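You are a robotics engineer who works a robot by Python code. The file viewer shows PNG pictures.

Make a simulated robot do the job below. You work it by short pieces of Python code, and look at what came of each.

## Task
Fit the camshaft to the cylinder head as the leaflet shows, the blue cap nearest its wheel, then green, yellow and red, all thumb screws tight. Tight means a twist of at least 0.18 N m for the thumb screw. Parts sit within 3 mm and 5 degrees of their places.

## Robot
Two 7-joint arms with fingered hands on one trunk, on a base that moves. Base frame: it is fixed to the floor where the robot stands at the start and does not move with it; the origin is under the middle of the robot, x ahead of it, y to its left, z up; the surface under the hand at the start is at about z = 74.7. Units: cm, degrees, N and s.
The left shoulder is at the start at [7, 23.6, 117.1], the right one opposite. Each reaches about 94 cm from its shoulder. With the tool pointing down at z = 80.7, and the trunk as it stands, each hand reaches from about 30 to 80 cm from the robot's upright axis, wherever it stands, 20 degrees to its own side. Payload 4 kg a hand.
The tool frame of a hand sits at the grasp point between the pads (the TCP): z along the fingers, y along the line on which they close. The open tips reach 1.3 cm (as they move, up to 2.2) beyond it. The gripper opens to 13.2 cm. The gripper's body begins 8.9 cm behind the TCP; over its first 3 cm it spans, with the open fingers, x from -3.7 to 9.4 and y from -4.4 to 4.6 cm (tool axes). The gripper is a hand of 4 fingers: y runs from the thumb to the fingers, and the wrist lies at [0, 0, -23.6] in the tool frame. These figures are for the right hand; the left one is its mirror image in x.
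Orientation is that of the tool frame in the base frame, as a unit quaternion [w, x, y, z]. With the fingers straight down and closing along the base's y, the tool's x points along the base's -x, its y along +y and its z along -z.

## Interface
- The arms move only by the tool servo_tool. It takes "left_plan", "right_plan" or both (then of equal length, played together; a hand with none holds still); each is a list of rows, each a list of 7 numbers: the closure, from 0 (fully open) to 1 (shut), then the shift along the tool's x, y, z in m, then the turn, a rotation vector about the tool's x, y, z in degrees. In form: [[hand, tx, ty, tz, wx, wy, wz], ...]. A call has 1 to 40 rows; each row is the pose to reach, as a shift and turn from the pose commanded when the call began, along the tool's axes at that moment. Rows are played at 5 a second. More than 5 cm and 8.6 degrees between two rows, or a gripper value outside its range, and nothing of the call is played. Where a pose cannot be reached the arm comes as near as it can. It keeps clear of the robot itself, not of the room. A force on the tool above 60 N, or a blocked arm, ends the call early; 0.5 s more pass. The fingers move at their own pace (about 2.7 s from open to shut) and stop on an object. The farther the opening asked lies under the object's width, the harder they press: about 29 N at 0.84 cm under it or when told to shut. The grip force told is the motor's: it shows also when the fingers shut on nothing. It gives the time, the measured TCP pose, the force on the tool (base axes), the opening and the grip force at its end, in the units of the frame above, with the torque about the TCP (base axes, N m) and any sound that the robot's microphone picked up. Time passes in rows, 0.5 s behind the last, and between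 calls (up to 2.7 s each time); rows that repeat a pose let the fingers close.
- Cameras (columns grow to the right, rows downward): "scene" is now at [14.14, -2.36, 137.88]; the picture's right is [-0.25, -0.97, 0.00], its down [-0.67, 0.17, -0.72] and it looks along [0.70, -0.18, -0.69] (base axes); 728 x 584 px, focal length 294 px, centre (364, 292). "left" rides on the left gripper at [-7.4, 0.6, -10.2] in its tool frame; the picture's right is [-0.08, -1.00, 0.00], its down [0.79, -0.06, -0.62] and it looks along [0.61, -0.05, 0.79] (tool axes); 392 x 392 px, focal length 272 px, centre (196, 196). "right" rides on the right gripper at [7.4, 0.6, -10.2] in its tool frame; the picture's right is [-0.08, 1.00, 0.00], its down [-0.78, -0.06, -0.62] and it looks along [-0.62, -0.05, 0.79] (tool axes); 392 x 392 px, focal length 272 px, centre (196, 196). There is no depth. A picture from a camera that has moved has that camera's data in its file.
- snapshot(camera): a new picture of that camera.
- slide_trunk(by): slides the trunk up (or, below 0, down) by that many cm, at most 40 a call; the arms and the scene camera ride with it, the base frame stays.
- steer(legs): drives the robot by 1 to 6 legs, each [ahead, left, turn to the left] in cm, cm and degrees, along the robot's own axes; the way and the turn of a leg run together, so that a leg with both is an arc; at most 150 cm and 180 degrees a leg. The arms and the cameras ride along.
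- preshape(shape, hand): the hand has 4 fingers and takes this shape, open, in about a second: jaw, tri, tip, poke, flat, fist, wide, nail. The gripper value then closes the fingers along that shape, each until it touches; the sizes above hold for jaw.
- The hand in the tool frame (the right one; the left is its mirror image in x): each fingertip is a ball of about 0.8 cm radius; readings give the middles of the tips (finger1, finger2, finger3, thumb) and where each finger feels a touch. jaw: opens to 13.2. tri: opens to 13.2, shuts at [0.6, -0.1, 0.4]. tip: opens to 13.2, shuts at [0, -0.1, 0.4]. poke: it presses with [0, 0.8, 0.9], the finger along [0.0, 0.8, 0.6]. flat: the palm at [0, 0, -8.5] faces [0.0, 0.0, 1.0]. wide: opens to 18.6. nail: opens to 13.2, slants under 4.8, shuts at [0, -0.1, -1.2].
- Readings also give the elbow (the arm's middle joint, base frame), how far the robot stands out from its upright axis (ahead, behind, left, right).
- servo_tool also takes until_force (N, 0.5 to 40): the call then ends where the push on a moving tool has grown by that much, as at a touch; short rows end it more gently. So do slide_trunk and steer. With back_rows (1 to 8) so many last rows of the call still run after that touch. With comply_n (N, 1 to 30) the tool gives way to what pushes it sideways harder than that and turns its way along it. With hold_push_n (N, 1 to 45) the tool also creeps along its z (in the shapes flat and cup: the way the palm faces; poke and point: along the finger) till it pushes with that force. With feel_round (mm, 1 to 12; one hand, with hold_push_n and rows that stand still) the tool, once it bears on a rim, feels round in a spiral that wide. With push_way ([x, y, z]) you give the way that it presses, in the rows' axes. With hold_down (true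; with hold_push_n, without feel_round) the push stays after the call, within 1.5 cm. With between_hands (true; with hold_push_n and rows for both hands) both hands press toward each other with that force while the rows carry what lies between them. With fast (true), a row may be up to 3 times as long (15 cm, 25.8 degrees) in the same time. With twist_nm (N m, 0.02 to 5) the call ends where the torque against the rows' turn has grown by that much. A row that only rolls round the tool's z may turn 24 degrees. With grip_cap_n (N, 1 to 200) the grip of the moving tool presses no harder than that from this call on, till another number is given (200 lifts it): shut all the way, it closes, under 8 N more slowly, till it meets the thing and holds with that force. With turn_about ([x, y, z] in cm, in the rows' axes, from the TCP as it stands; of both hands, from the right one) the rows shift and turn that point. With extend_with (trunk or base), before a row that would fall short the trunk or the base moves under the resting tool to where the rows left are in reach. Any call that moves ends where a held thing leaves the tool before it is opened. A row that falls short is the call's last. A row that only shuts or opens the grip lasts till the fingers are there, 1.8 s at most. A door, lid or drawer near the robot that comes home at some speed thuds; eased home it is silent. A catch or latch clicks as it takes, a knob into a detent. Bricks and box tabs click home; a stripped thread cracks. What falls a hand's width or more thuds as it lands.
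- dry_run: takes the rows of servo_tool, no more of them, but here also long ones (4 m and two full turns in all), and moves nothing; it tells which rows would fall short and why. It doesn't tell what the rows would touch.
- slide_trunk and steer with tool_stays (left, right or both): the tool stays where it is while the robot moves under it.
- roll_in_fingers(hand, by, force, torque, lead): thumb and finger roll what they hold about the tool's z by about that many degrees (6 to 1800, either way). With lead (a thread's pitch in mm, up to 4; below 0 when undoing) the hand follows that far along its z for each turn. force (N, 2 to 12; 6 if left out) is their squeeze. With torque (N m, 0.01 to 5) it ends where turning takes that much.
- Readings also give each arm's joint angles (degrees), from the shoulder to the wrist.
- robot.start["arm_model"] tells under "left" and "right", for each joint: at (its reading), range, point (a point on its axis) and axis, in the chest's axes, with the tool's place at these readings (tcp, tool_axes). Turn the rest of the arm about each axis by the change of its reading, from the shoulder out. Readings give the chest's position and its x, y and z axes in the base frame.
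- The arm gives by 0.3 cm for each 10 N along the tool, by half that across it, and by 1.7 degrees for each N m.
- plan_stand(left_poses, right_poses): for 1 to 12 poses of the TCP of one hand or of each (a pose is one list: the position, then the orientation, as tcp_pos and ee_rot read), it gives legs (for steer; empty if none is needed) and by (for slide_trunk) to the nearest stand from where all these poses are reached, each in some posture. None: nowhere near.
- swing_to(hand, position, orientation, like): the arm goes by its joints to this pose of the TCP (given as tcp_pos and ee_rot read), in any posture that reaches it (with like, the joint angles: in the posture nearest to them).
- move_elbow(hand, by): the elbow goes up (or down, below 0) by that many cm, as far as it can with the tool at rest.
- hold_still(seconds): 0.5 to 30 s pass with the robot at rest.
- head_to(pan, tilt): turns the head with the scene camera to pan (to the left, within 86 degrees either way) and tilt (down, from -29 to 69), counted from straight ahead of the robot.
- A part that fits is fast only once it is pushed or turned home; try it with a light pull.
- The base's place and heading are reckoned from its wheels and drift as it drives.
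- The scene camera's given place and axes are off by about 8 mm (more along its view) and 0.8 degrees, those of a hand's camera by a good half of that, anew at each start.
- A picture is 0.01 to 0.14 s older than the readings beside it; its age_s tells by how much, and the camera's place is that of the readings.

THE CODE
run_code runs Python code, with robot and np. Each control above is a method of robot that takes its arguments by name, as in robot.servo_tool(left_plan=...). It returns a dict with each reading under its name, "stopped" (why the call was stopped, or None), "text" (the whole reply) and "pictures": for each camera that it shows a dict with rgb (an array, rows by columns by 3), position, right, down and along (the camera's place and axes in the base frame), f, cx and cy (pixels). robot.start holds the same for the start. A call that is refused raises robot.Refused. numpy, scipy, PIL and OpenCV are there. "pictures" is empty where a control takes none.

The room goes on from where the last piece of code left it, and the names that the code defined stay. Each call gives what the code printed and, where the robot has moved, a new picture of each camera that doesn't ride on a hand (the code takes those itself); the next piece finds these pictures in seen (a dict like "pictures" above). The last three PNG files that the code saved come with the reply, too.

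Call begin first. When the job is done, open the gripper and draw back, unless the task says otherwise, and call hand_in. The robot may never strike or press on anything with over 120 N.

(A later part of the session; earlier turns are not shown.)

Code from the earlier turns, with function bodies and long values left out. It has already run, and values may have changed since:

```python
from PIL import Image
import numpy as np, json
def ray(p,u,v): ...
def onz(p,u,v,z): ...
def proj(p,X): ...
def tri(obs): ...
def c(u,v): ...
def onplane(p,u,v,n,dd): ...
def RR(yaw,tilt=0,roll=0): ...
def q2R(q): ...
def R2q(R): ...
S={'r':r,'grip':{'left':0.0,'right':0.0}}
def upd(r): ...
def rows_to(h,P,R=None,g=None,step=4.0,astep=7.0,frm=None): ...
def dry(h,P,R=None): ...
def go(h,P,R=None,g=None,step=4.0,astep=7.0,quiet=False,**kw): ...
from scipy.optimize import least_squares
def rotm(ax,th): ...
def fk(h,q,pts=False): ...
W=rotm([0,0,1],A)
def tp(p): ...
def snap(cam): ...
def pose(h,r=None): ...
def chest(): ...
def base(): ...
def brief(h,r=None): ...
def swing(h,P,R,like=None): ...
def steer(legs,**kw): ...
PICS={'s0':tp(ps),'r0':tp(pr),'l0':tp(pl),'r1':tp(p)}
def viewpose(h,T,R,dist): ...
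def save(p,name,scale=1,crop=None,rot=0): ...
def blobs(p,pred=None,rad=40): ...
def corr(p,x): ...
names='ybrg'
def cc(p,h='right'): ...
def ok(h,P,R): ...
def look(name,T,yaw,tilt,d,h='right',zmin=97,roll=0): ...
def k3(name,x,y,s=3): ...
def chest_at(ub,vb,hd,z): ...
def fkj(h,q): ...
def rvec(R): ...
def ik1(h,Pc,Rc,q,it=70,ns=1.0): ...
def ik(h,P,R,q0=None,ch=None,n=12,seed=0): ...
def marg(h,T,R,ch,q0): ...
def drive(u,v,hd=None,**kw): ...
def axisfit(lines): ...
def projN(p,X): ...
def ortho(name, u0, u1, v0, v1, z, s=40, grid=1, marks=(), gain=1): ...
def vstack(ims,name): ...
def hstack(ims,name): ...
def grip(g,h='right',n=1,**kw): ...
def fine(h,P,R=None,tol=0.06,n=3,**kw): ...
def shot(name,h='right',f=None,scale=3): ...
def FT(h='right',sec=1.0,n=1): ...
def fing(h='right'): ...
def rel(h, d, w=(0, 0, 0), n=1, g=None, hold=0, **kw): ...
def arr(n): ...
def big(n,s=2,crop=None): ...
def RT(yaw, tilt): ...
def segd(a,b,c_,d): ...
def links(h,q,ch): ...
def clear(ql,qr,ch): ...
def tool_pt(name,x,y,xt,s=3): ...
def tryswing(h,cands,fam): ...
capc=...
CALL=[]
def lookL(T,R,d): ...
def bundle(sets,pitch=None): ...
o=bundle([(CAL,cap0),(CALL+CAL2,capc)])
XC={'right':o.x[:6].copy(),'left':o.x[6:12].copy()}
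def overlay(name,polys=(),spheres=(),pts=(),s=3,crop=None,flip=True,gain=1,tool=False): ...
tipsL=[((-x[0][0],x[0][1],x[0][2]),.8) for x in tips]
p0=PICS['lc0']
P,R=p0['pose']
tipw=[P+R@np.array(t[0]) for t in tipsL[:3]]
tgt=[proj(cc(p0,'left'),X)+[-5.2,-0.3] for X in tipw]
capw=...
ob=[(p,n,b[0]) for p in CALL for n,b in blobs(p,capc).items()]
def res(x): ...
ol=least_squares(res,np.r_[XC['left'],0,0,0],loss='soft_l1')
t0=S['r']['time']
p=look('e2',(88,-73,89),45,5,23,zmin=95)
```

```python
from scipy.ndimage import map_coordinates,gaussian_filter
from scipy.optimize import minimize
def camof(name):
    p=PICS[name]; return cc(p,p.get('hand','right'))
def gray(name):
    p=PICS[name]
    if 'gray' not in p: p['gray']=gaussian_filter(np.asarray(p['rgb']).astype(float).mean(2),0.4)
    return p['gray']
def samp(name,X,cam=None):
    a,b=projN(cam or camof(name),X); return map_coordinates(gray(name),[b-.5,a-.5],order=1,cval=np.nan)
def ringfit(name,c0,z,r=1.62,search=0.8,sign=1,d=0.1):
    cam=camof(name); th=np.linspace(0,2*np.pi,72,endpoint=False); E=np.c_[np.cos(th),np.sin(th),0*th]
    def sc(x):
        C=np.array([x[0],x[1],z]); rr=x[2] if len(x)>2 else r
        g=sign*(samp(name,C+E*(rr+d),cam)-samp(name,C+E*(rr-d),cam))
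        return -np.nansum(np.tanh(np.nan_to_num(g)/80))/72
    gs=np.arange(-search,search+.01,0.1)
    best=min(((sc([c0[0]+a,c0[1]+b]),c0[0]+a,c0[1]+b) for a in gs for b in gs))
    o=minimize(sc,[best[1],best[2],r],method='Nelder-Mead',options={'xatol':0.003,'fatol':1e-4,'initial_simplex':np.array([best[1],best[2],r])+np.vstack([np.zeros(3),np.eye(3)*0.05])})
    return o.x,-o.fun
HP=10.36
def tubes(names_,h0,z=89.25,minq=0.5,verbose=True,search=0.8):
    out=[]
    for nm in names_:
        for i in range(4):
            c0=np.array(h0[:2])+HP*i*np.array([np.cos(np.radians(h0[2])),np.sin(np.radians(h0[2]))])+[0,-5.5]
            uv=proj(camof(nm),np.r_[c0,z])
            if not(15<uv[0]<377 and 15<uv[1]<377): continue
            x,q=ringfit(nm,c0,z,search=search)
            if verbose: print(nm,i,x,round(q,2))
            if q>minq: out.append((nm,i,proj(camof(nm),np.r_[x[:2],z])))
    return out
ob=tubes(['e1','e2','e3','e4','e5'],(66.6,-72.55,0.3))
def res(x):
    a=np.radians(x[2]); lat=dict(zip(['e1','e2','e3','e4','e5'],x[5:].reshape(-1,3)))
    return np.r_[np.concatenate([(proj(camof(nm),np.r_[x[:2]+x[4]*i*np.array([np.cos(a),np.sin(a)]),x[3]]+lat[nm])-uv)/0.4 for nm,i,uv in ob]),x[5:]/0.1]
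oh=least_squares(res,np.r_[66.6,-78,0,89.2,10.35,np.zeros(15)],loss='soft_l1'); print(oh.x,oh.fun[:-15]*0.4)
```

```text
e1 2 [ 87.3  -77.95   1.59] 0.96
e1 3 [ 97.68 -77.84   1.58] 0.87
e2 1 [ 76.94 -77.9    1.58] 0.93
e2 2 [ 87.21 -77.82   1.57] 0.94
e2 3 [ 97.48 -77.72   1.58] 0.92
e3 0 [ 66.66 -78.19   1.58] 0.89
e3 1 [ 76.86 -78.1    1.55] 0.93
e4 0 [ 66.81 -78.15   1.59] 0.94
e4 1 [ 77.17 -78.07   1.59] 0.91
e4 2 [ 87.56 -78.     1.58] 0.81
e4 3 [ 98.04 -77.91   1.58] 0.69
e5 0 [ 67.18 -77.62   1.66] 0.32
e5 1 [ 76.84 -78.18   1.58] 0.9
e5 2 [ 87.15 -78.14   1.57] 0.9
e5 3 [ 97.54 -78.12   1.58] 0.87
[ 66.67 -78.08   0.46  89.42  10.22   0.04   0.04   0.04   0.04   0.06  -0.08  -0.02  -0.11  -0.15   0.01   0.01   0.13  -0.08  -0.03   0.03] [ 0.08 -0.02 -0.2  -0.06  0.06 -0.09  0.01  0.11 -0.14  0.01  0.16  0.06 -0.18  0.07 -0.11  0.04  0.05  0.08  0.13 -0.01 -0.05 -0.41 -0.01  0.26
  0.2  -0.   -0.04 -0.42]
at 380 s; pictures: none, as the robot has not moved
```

```python
HP=10.22
go('right',(80,-78,101),RT(0,15),step=3)
drive(9.2,-30.2); 
def tray_fit(nms,pred):
    ob=[(nm,n,b[0]) for nm in nms for n,b in blobs(PICS[nm],pred,rad=45).items()]
    def res(x):
        a=np.radians(x[2])
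        return np.r_[np.concatenate([proj(camof(nm),np.r_[x[:2]+5.97*names.index(n)*np.array([np.cos(a),np.sin(a)]),78.9])-uv for nm,n,uv in ob]),(x[2]+1.72)/0.3]
    o=least_squares(res,[pred['y'][0],pred['y'][1],-1.7],loss='soft_l1'); print('tray',o.x,len(ob),'rms',np.sqrt((o.fun**2).mean())); return o.x
look('f1',(80,-26,80),0,-5,27,zmin=88); look('f2',(80,-26,80),45,0,27,zmin=88); look('f3',(90,-22,80),0,5,27,zmin=88)
print(tray_fit(['d0','d1','d2','d3','d4'],capc)); print(tray_fit(['f1','f2'],capc))
vstack([ortho(n,62,100,-24,-16,79.5,40) for n in ('f1','f2','f3')],'b.png')
```

```text
right t 382.3 pos [ 80.13 -77.85 100.9 ] z [0.26, -0.001, -0.966] yaw -0.2 F [-0.5  0.8  0. ] M [-0.01  0.01  0.01] w 13.17 gf 0.0 J [120.3, 31.8, -120.2, 82.4, -75.9, 12.2, 74.6] stop None
base [  9.38 -30.65  26.4 ] stop None
f1 [ 71.84 -25.41  91.96]
f2 [ 72.83 -32.03  90.89]
f3 [ 79.9  -21.1   90.17]
tray [ 64.33 -29.7   -1.75] 20 rms 2.383791383058281
[ 64.33 -29.7   -1.75]
tray [ 64.25 -30.32  -1.7 ] 8 rms 0.8720355015633633
[ 64.25 -30.32  -1.7 ]
at 392 s; pictures: scene, b.png
```

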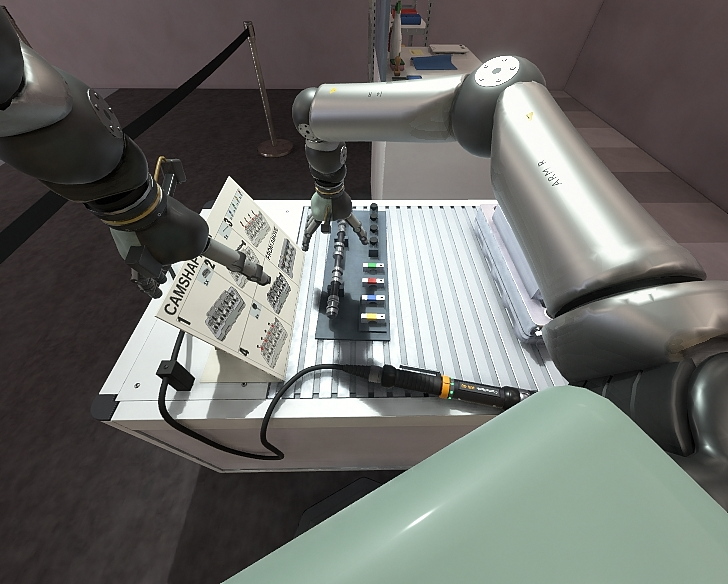

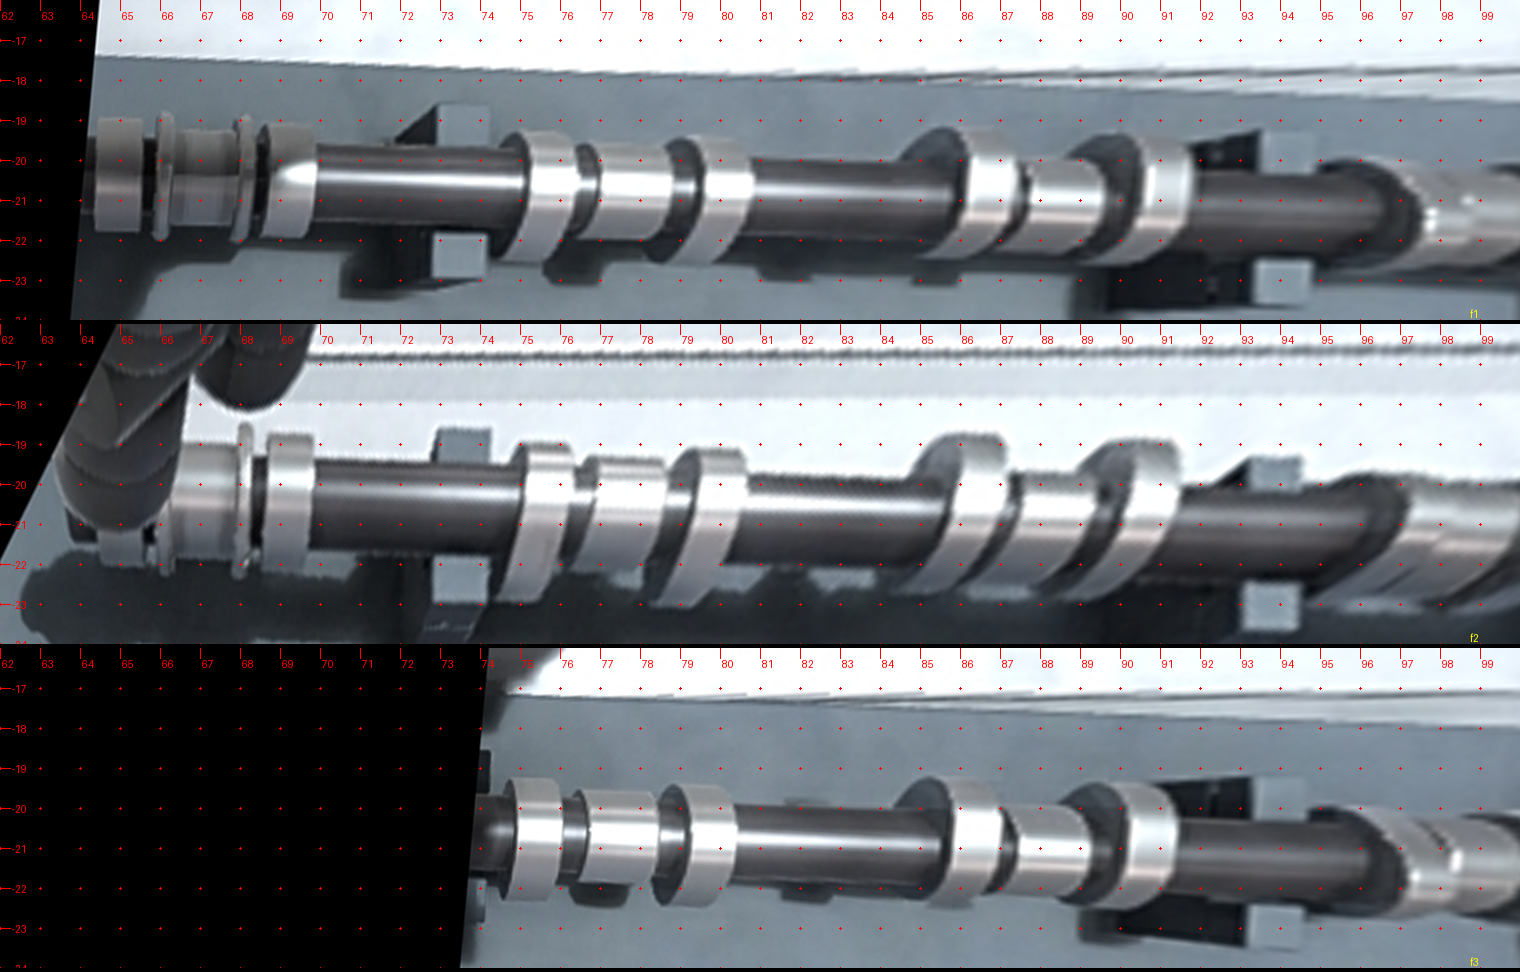

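```python
def RS(yaw,tilt,roll=0):  # roll about the shaft (+: +v side up), tilt toward +u, yaw about z
    return rotm([0,0,1],np.radians(yaw))@rotm([1,0,0],np.radians(roll))@RT(0,tilt)
upd(robot.preshape(shape='tip',hand='right')); grip(0.66,n=2)
grip(0.62,'left',n=2)
RRg=RS(-1.95,21); RLg=RS(-1.95,17)
tipR=np.array([91.95,-21.3,77.9]); tipL=np.array([67.05,-20.45,77.95])
PR=tipR-RRg[:,2]*0.42; PL=tipL-RLg[:,2]*0.42
up=np.array([0,0,10.])
if ok('right',PR+up,RRg): fine('right',PR+up,RRg,n=2)
go('left',(58,-19,100),RLg,step=3)
if ok('left',PL+up,RLg): fine('left',PL+up,RLg,n=2)
shot('k0r','right'); shot('k0l','left')
def bigL(n,s=2,crop=None):
    im=Image.fromarray(np.asarray(PICS[n]['rgb']).astype(np.uint8))
    if crop: im=im.crop(crop)
    return im.resize((im.width*s,im.height*s),Image.BICUBIC)
hstack([bigL('k0l'),big('k0r')],'a.png')
```

```text
right t 400.7 pos [ 91.72 -21.49  88.3 ] z [0.361, -0.014, -0.932] yaw -2.1 F [ 1.2 -0.  -0.6] M [0.03 0.   0.02] w 4.55 gf 0.1 J [99.9, 16.2, -124.6, 47.0, -61.8, 9.3, 64.4] stop None
left t 402.5 pos [ 57.94 -18.85  99.93] z [0.288, -0.01, -0.957] yaw -1.7 F [-0.2  0.7  0. ] M [-0.01  0.    0.01] w 5.09 gf 0.0 J [120.6, 0.6, -103.7, 100.7, -65.8, 11.1, -105.5] stop None
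left t 404.7 pos [ 66.9  -20.56  88.23] z [0.294, -0.01, -0.956] yaw -2.1 F [-0.3  0.4 -0.2] M [0.03 0.01 0.02] w 5.09 gf 0.0 J [107.5, -12.6, -116.1, 76.5, -56.2, 7.7, -116.0] stop None
at 405 s; pictures: scene, a.png
```

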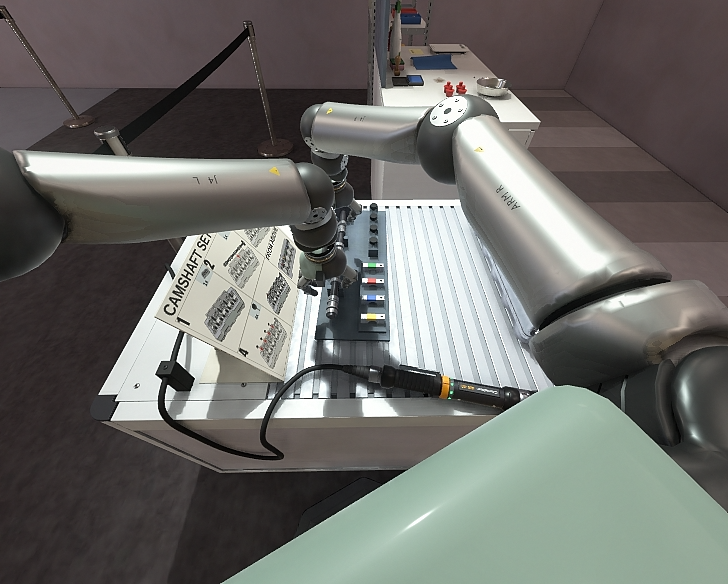

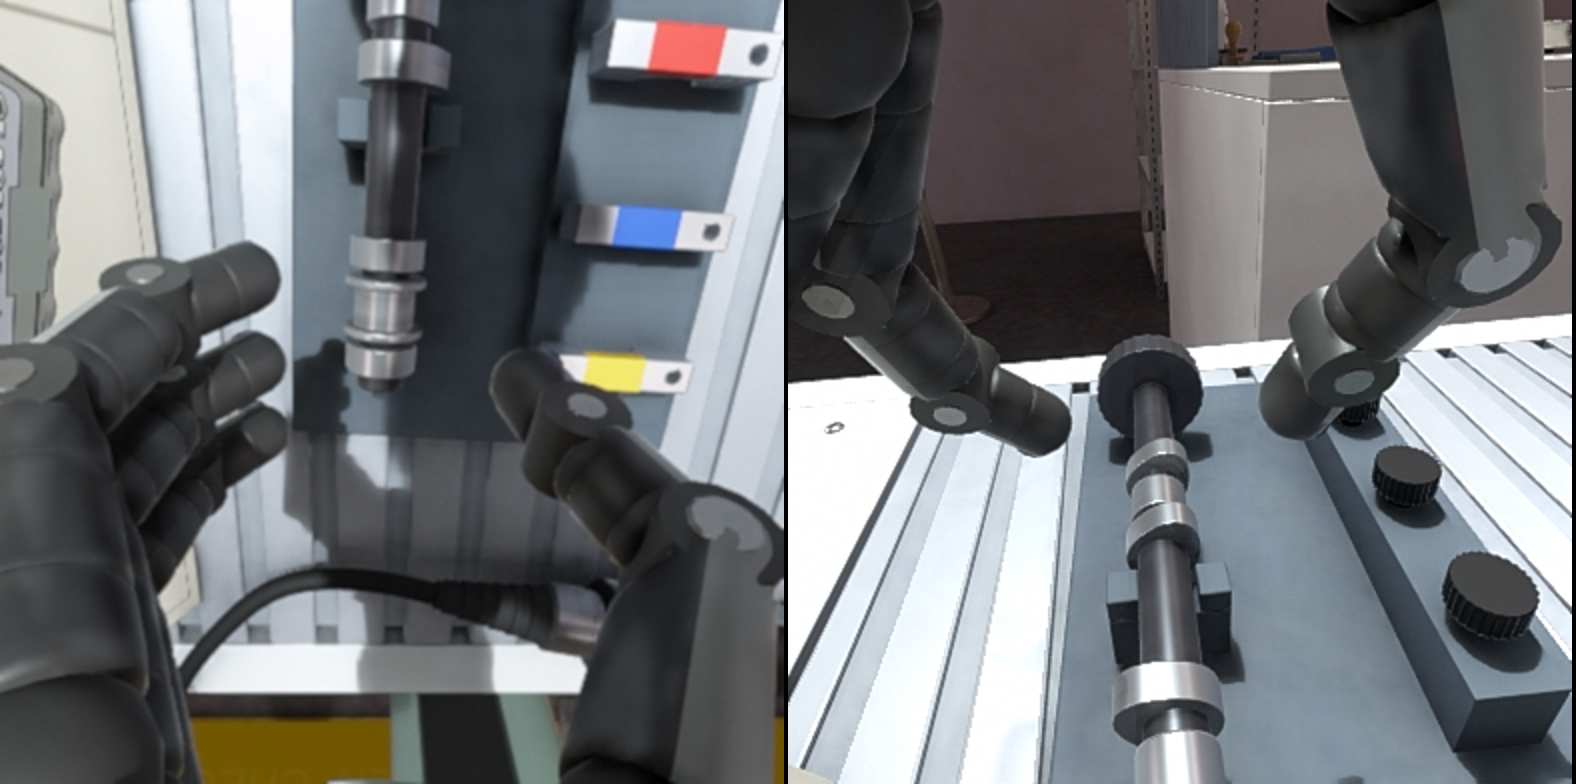

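```python
print(links('left',S['r']['left_joint angles'],chest())); print(links('right',S['r']['right_joint angles'],chest()))
r=upd(robot.slide_trunk(by=-6.5,until_force=5)); brief('left'); brief('right')
shot('k1r','right'); shot('k1l','left')
print(pose('right')[0]-PR,pose('left')[0]-PL)
hstack([bigL('k1l'),big('k1r')],'a.png')
vstack([ortho('k1l',60,78,-24,-17,79.5,50,marks=[tipL[:2]]),ortho('k1r',85,103,-25,-18,79.5,50,marks=[tipR[:2]])],'b.png')
```

```text
[array([  4.9 ,  -6.52, 119.46]), array([ 38.3 ,  -1.39, 128.1 ]), array([ 56.3, -20.7, 118.2]), array([ 59.54, -20.36, 111.06]), array([ 66.63, -20.58,  88.52])]
[array([ 25.95, -48.65, 119.44]), array([ 59.5 , -40.02, 123.49]), array([ 79.03, -20.62, 117.41]), array([ 82.88, -21.27, 110.6 ]), array([ 91.49, -21.53,  88.59])]
left t 409.3 pos [ 67.15 -20.49  81.86] z [0.298, -0.01, -0.954] yaw -2.0 F [-0.2 -0.1  0.1] M [ 0.04 -0.    0.02] w 5.09 gf 0.1 J [107.2, -12.7, -116.0, 76.1, -56.3, 7.6, -116.2] stop None
right t 409.3 pos [ 91.83 -21.51  81.71] z [0.359, -0.013, -0.933] yaw -2.1 F [-0.5  0.1  0.4] M [ 0.05 -0.01 -0.01] w 4.55 gf 0.1 J [99.5, 16.2, -124.0, 46.5, -62.1, 9.0, 63.9] stop None
[ 0.03 -0.21  3.42] [ 0.23 -0.04  3.51]
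at 409 s; pictures: scene, a.png, b.png
```

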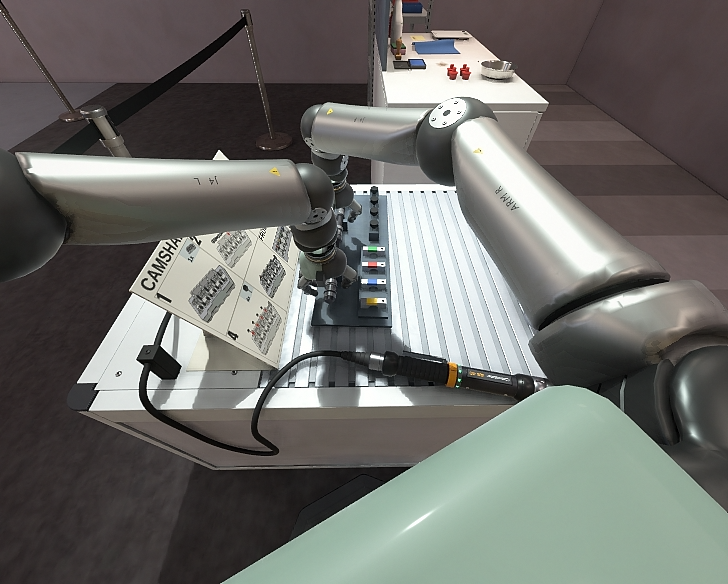

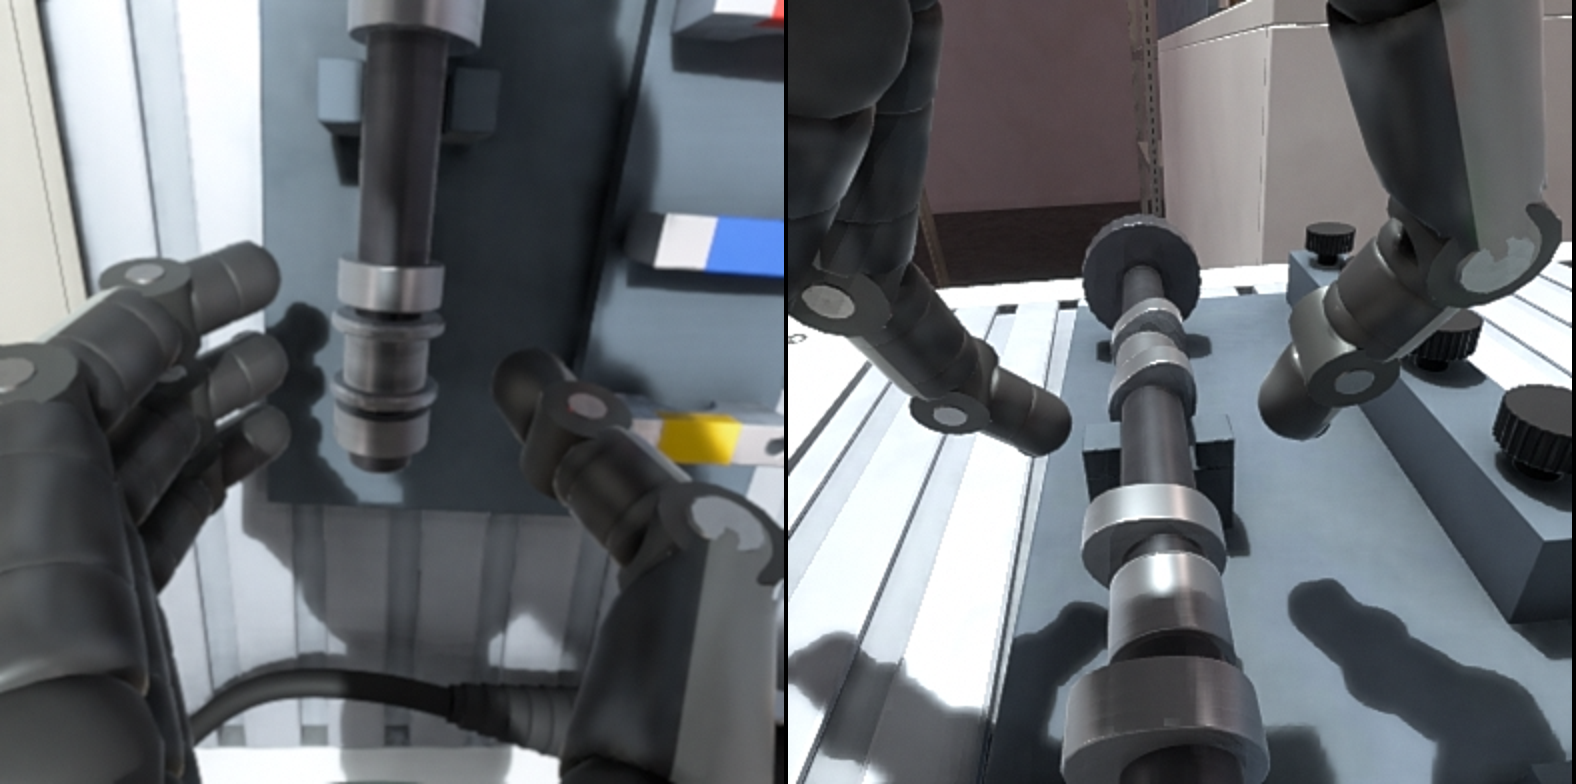

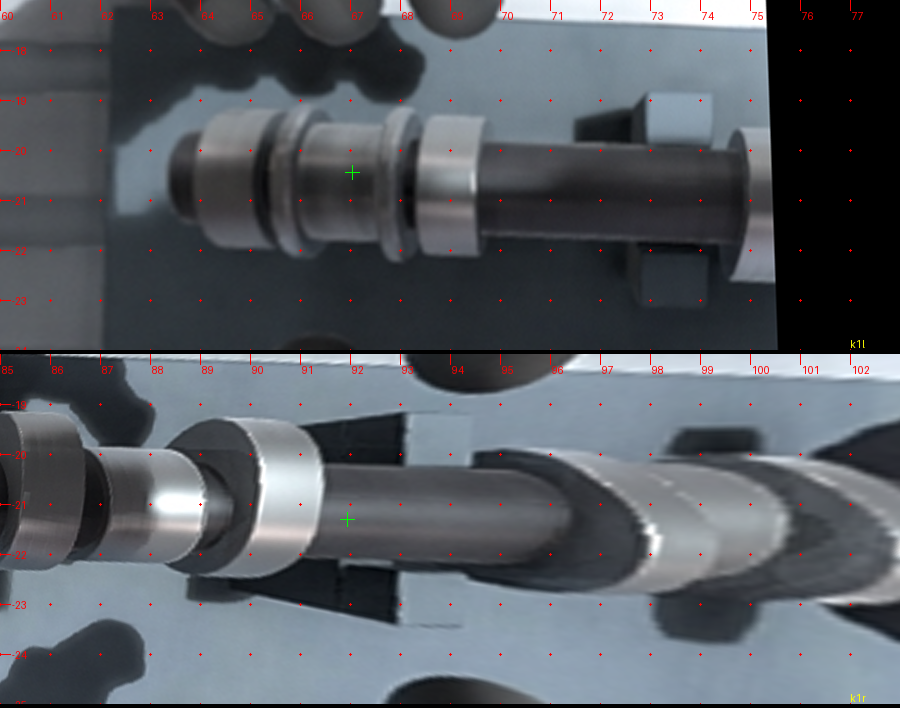

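```python
rel('left',(-0.28,-0.13,0)); rel('right',(-0.15,0.28,0))
r=upd(robot.slide_trunk(by=-3.45,until_force=4)); brief('left'); brief('right')
print(FT('left'),FT('right')); fing('left'); fing('right')
shot('k2r','right'); shot('k2l','left')
hstack([bigL('k2l'),big('k2r')],'a.png')
```

```text
left t 409.8 pos [ 66.81 -20.67  81.86] z [0.298, -0.011, -0.954] yaw -2.1 F [-1.1  0.3 -0.2] M [ 0.    0.   -0.01] w 5.09 gf 0.1 J [107.3, -12.6, -115.8, 76.8, -56.4, 7.3, -115.8] stop None
right t 410.4 pos [ 91.66 -21.12  81.76] z [0.359, -0.013, -0.933] yaw -2.1 F [ 1.2 -0.7 -0.7] M [ 0.   -0.03  0.  ] w 4.55 gf 0.0 J [99.4, 15.9, -123.8, 46.6, -62.2, 8.8, 64.1] stop None
left t 413.3 pos [ 66.67 -20.75  78.37] z [0.294, -0.01, -0.956] yaw -2.0 F [ 0.6  0.2 -0.1] M [-0.   -0.01  0.  ] w 5.09 gf 0.2 J [107.7, -12.7, -116.2, 76.9, -56.1, 7.7, -115.5] stop None
right t 413.3 pos [ 91.65 -21.19  78.29] z [0.36, -0.011, -0.933] yaw -2.1 F [0.8 0.5 0.7] M [ 0.04 -0.06  0.  ] w 4.55 gf 0.1 J [99.8, 15.9, -124.5, 47.1, -61.9, 9.2, 64.7] stop None
(array([0.22, 0.03, 0.07]), array([ 0.01, -0.  , -0.02])) (array([-0.06,  0.  ,  0.01]), array([ 0.  ,  0.  , -0.01]))
{'left_gripper_width': 5.09, 'left_grasp_force': 0.1, 'left_fingertips': [[-2.28, 3.29, 0.51], [-0.04, 3.27, 0.45], [2.28, 3.29, 0.57], [0.01, -3.46, 0.41]]}
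{'right_gripper_width': 4.55, 'right_grasp_force': 0.1, 'right_fingertips': [[2.22, 10.2, -1.16], [0.05, 2.97, 0.49], [-2.31, 10.3, -1.24], [0.04, -3.33, 0.35]]}
at 415 s; pictures: scene, a.png
```

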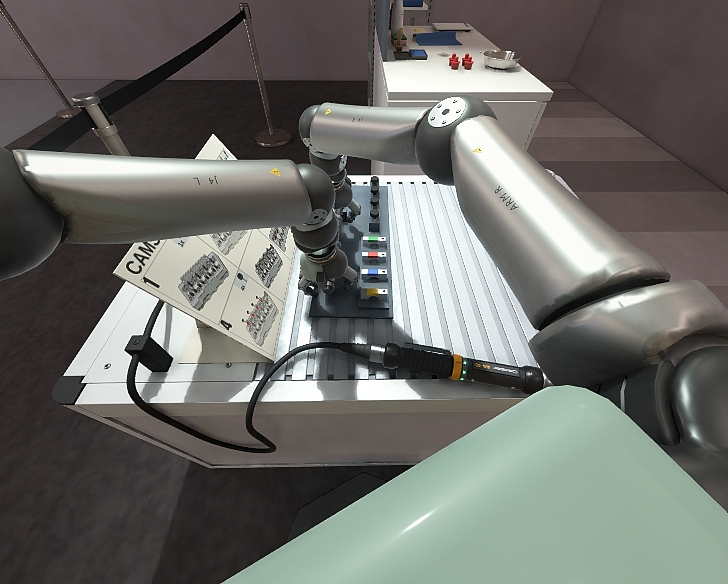

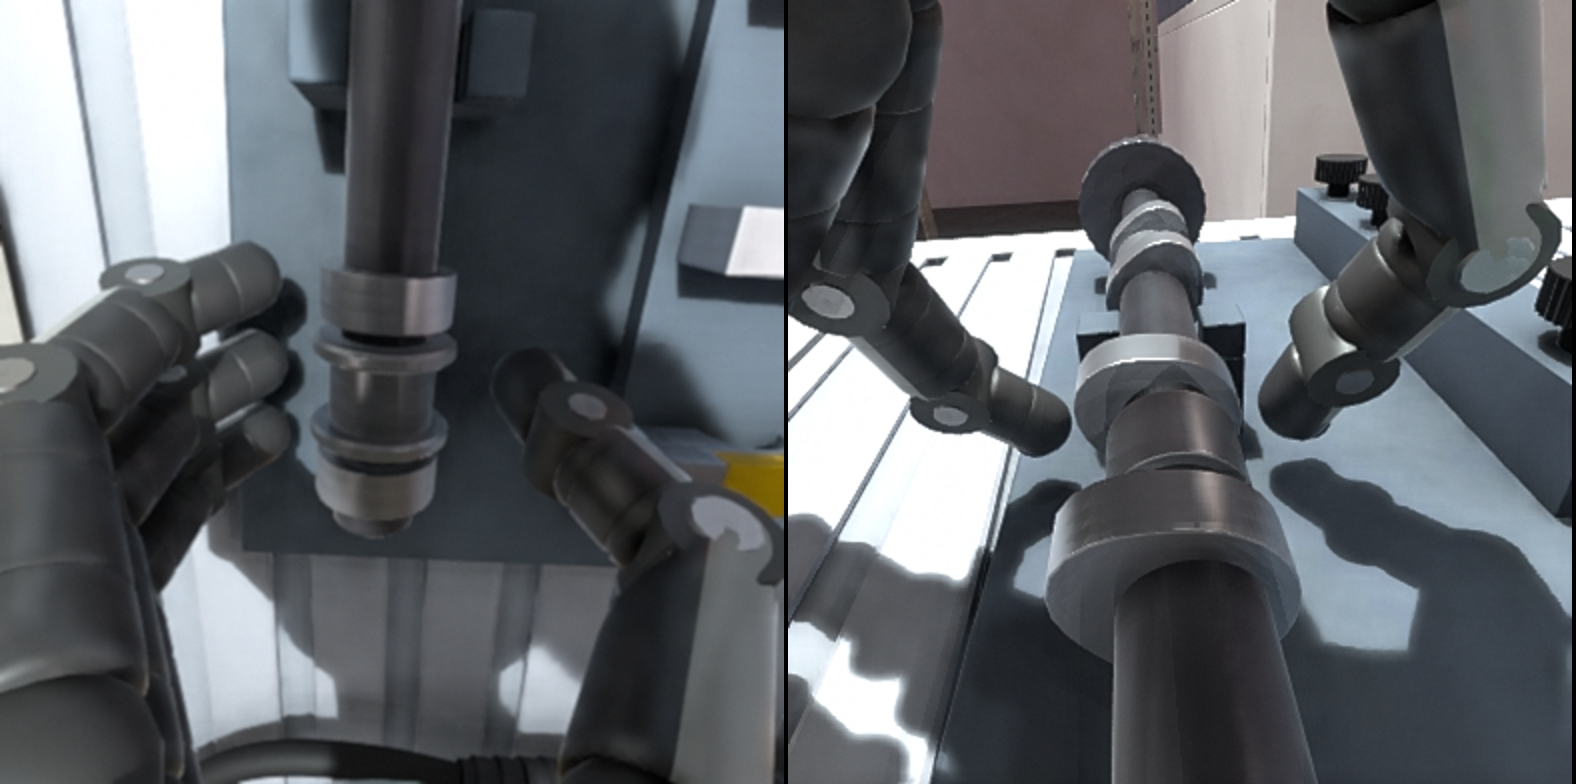

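```python
def both():
    r=upd(robot.hold_still(seconds=0.8))
    for h in ('left','right'):
        print('  ',h,pose(h)[0],'F',W.T@np.array(r[h+'_mean force']),'M',W.T@np.array(r[h+'_moment']),'w',r[h+'_gripper_width'],'gf',r[h+'_grasp_force'],'touch',r.get(h+'_touch'))
for g in (0.85,0.92,1.0): grip(g,'right',n=2); print(g); both()
for g in (0.78,0.85,0.91): grip(g,'left',n=2); print('L',g); both()
fing('left'); fing('right')
shot('k3r','right'); shot('k3l','left')
hstack([bigL('k3l'),big('k3r')],'a.png')
```

```text
0.85
   left [ 66.67 -20.75  78.38] F [-0.2  -0.15  0.11] M [0.03 0.   0.  ] w 5.09 gf 0.0 touch None
   right [ 91.65 -21.19  78.28] F [ 0.03  0.08 -0.06] M [0.01 0.06 0.02] w 2.01 gf 0.0 touch None
0.92
   left [ 66.67 -20.75  78.38] F [-0.02 -0.12 -0.04] M [-0.02  0.   -0.02] w 5.09 gf 0.1 touch None
   right [ 91.65 -21.19  78.29] F [-0.35  0.12 -0.1 ] M [0.   0.04 0.  ] w 0.95 gf 0.0 touch None
1.0
   left [ 66.72 -20.78  78.36] F [0.08 0.09 0.08] M [-0.03 -0.02 -0.01] w 5.09 gf 0.2 touch None
   right [ 91.61 -21.35  78.08] F [-0.08 -2.92 -1.22] M [ 0.01 -0.01  0.02] w 0.03 gf 28.7 touch None
L 0.78
   left [ 66.82 -20.64  78.39] F [ 0.07  0.62 -0.44] M [-0.02 -0.04  0.  ] w 2.86 gf 0.1 touch [[-2.34, 1.54, 0.45], None, None, None]
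   right [ 91.61 -21.36  78.07] F [-0.33 -4.   -1.73] M [ 0.02 -0.04  0.04] w 0.02 gf 29.0 touch None
L 0.85
   left [ 66.71 -20.62  78.47] F [0.66 1.34 0.02] M [-0.    0.02  0.08] w 2.08 gf 3.8 touch [[-2.34, 1.43, 0.59], None, None, [0.47, -1.32, -0.42]]
   right [ 91.61 -21.36  78.06] F [-0.36 -4.16 -2.41] M [ 0.01 -0.02 -0.03] w 0.01 gf 29.9 touch None
L 0.91
   left [ 66.68 -20.53  78.32] F [2.93 1.54 0.04] M [ 0.06 -0.02  0.22] w 1.5 gf 10.8 touch [[-2.41, 1.41, 0.37], None, [2.09, 0.79, -0.32], [0.34, -1.3, -0.87]]
   right [ 91.59 -21.39  77.91] F [-2.94 -5.22 -1.82] M [ 0.01 -0.03  0.01] w 0.0 gf 29.4 touch None
{'left_gripper_width': 1.5, 'left_grasp_force': 10.8, 'left_fingertips': [[-2.3, 1.89, 0.45], [-0.01, 1.04, 0.47], [2.21, 1.07, 0.27], [-0.01, -1.21, 0.19]], 'left_touch': [[-2.41, 1.41, 0.37], None, [2.09, 0.79, -0.32], [0.34, -1.3, -0.87]]}
{'right_gripper_width': 0.0, 'right_grasp_force': 29.4, 'right_fingertips': [[2.32, 7.75, 0.37], [-0.13, 0.23, 0.26], [-2.32, 7.81, 0.4], [0.04, -0.77, 0.2]]}
at 429 s; pictures: scene, a.png
```

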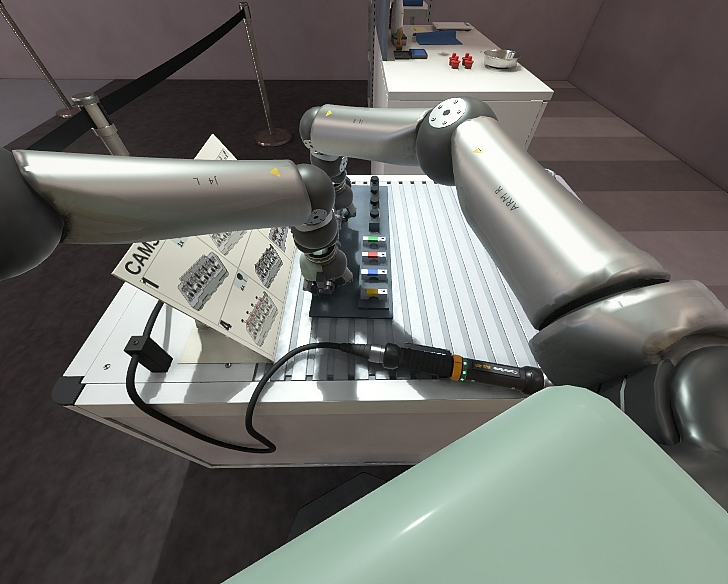

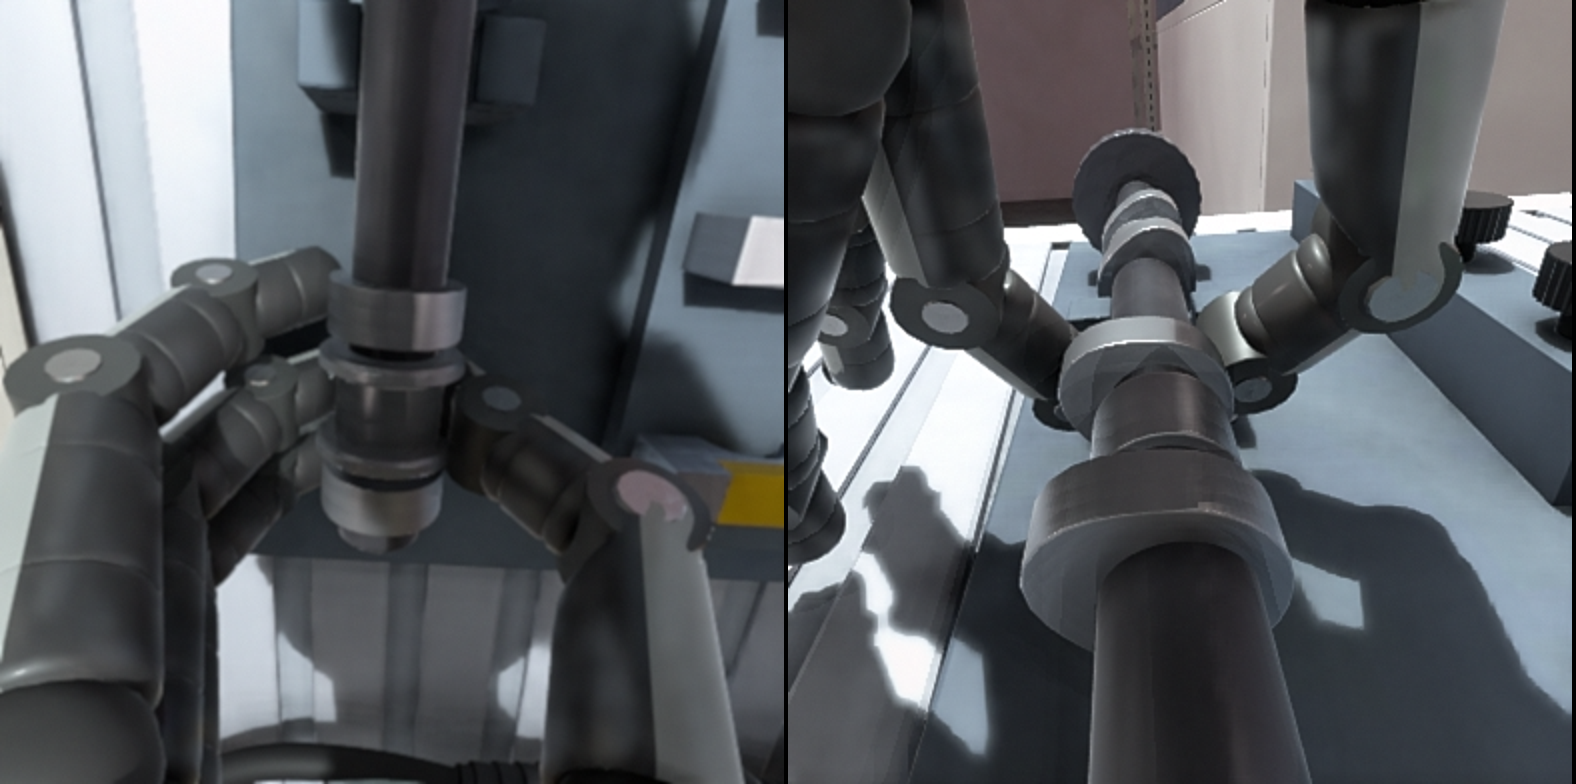

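```python
for i in range(4):
    r=upd(robot.slide_trunk(by=0.5)); print(i,r.get('stopped'),chest()[0][2]); both()
fing('left'); fing('right')
shot('k4r','right'); shot('k4l','left')
hstack([bigL('k4l'),big('k4r')],'a.png')
```

```text
0 None 110.14
   left [ 66.64 -20.53  78.81] F [ 1.77  0.93 -2.55] M [0.01 0.07 0.07] w 1.2 gf 0.8 touch [[-2.33, 1.18, 0.44], None, None, [0.29, -1.64, -0.91]]
   right [ 91.63 -21.26  77.97] F [-1.63 -4.01 -6.86] M [ 0.03 -0.06 -0.02] w 0.0 gf 28.9 touch None
1 None 110.6
   left [ 66.77 -20.61  79.25] F [ 1.94  0.49 -2.53] M [0.03 0.04 0.1 ] w 1.19 gf 1.5 touch [[-2.35, 1.33, 0.42], [-0.16, 0.71, 0.02], [2.18, 0.86, 0.18], [0.3, -1.51, -0.51]]
   right [ 91.65 -21.16  78.69] F [ -2.41  -1.87 -14.06] M [-0.04 -0.04  0.03] w 0.0 gf 29.1 touch None
2 None 110.85
   left [ 66.78 -20.62  79.8 ] F [ 3.02  0.52 -2.54] M [-0.02  0.    0.07] w 1.29 gf 3.6 touch [[-2.32, 1.32, 0.46], None, [2.07, 0.95, -0.04], [0.43, -1.63, -0.48]]
   right [ 91.78 -21.12  79.1 ] F [ -2.75  -0.71 -14.96] M [-0.03 -0.01  0.04] w 0.0 gf 28.6 touch None
3 None 111.63
   left [ 66.77 -20.57  80.3 ] F [ 2.35  0.47 -2.54] M [0.   0.02 0.09] w 1.24 gf 2.2 touch [[-2.25, 1.3, 0.49], [-0.09, 0.76, 0.14], [2.21, 0.92, 0.11], [0.42, -1.62, -0.5]]
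   right [ 91.65 -21.25  80.13] F [ -2.38  -0.54 -14.98] M [-0.07  0.01  0.02] w 0.0 gf 29.1 touch None
{'left_gripper_width': 1.24, 'left_grasp_force': 2.2, 'left_fingertips': [[-2.3, 1.77, 0.69], [0.04, 1.4, 0.46], [2.25, 1.44, 0.56], [0.08, -1.59, 0.36]], 'left_touch': [[-2.25, 1.3, 0.49], [-0.09, 0.76, 0.14], [2.21, 0.92, 0.11], [0.42, -1.62, -0.5]]}
{'right_gripper_width': 0.0, 'right_grasp_force': 29.1, 'right_fingertips': [[2.32, 7.75, 0.37], [-0.04, 0.36, 0.51], [-2.32, 7.81, 0.4], [-0.06, -0.37, 0.12]]}
at 436 s; pictures: scene, a.png
```

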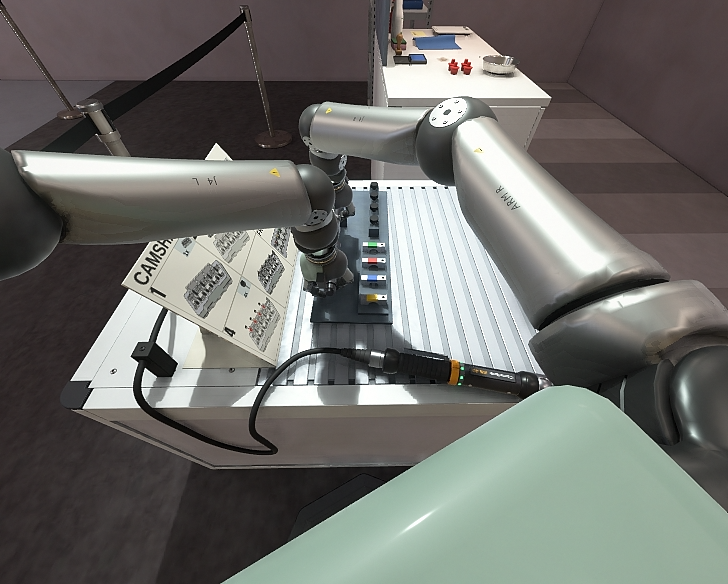

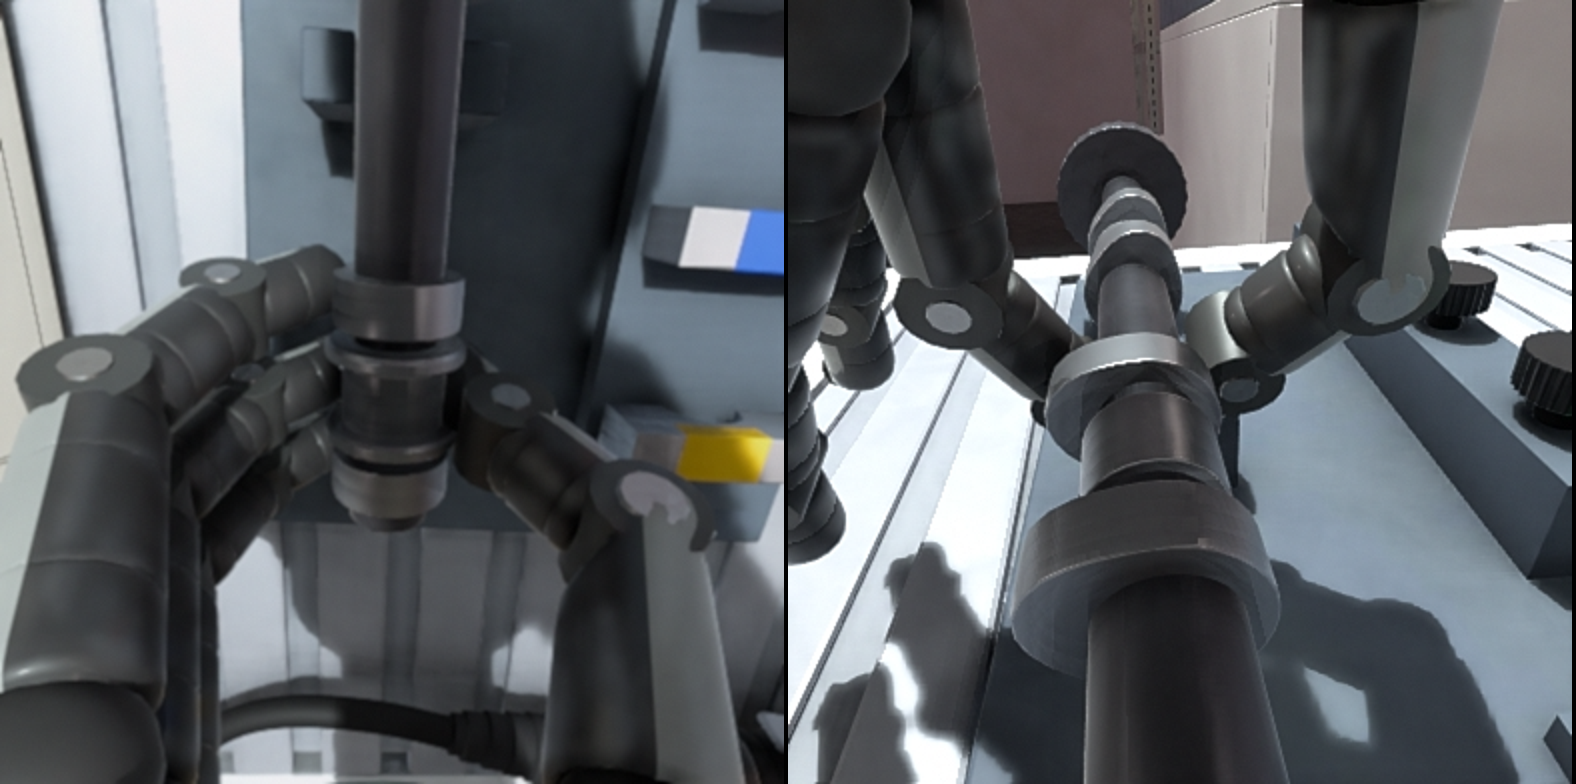

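```python
r=upd(robot.slide_trunk(by=15,until_force=12)); print(r.get('stopped'),chest()[0][2]); both()
shot('k5r','right'); shot('k5l','left')
drive(9.0,-48,until_force=12); both()
shot('k6r','right'); shot('k6l','left')
vstack([hstack([bigL('k5l'),big('k5r')],None),hstack([bigL('k6l'),big('k6r')],None)],None).resize((1176,1176)).save('a.png')
```

```text
None 126.33
   left [ 66.87 -20.42  95.31] F [ 1.37  0.08 -2.43] M [-0.02  0.01  0.08] w 1.23 gf 1.7 touch [[-2.41, 1.28, 0.48], [-0.09, 0.82, 0.13], [2.16, 0.8, 0.16], [0.34, -1.61, -0.42]]
   right [ 91.69 -21.24  95.14] F [ -1.43  -0.54 -15.07] M [-0.1  -0.02  0.02] w 0.0 gf 28.8 touch None
base [  9.24 -48.13  26.7 ] stop None
   left [ 66.84 -37.89  95.35] F [ 1.28  0.43 -2.51] M [-0.01  0.05  0.1 ] w 1.23 gf 2.1 touch [[-2.46, 1.29, 0.49], [-0.12, 0.78, 0.09], [2.13, 0.84, 0.24], [0.31, -1.49, -0.43]]
   right [ 91.82 -38.32  95.09] F [ -1.37  -0.45 -15.15] M [-0.04 -0.04  0.01] w 0.0 gf 28.7 touch None
at 451 s; pictures: scene, a.png
```

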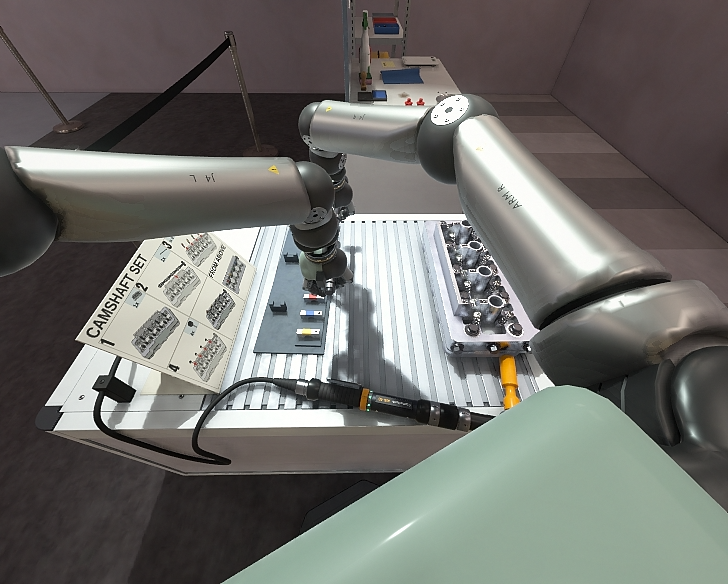

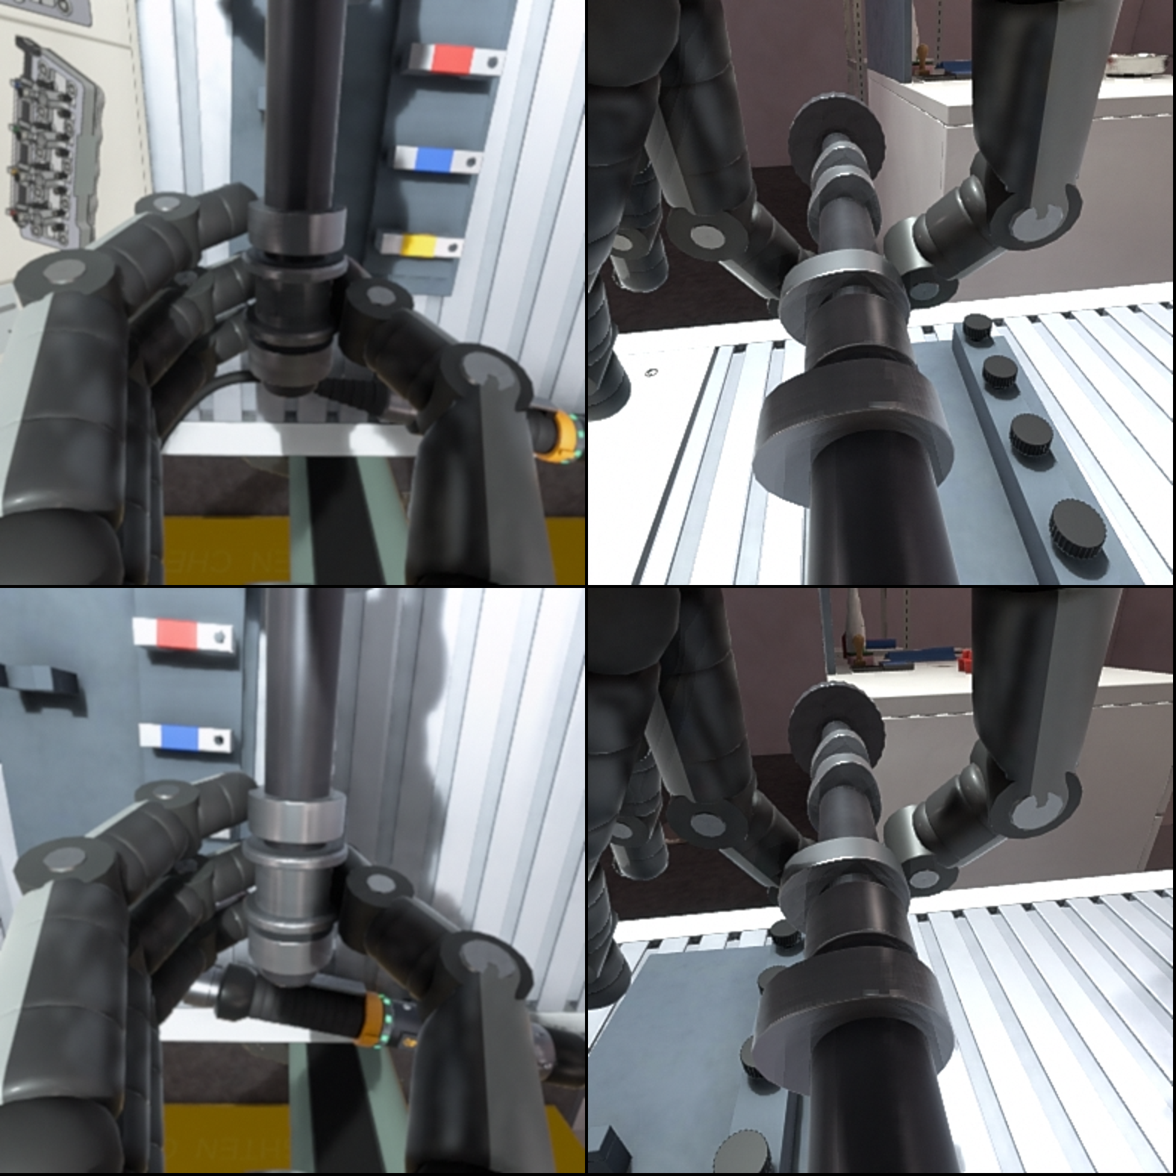

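```python
drive(9.0,-82.3,until_force=12); both()
shot('k7r','right'); shot('k7l','left')
hstack([bigL('k7l'),big('k7r')],'a.png')
vstack([ortho('k7l',60,84,-81,-66,89.4,36),ortho('k7r',84,108,-81,-66,89.4,36)],'b.png')
```

```text
base [  9.12 -82.56  26.6 ] stop None
   left [ 66.72 -72.41  95.31] F [ 0.12  0.42 -2.38] M [0.02 0.   0.09] w 1.23 gf 1.7 touch [[-2.39, 1.26, 0.55], [-0.07, 0.81, 0.13], [2.14, 0.75, 0.23], [0.32, -1.53, -0.26]]
   right [ 91.57 -72.98  95.16] F [  0.11  -0.49 -15.2 ] M [-0.05  0.    0.02] w 0.0 gf 28.8 touch None
at 459 s; pictures: scene, a.png, b.png
```

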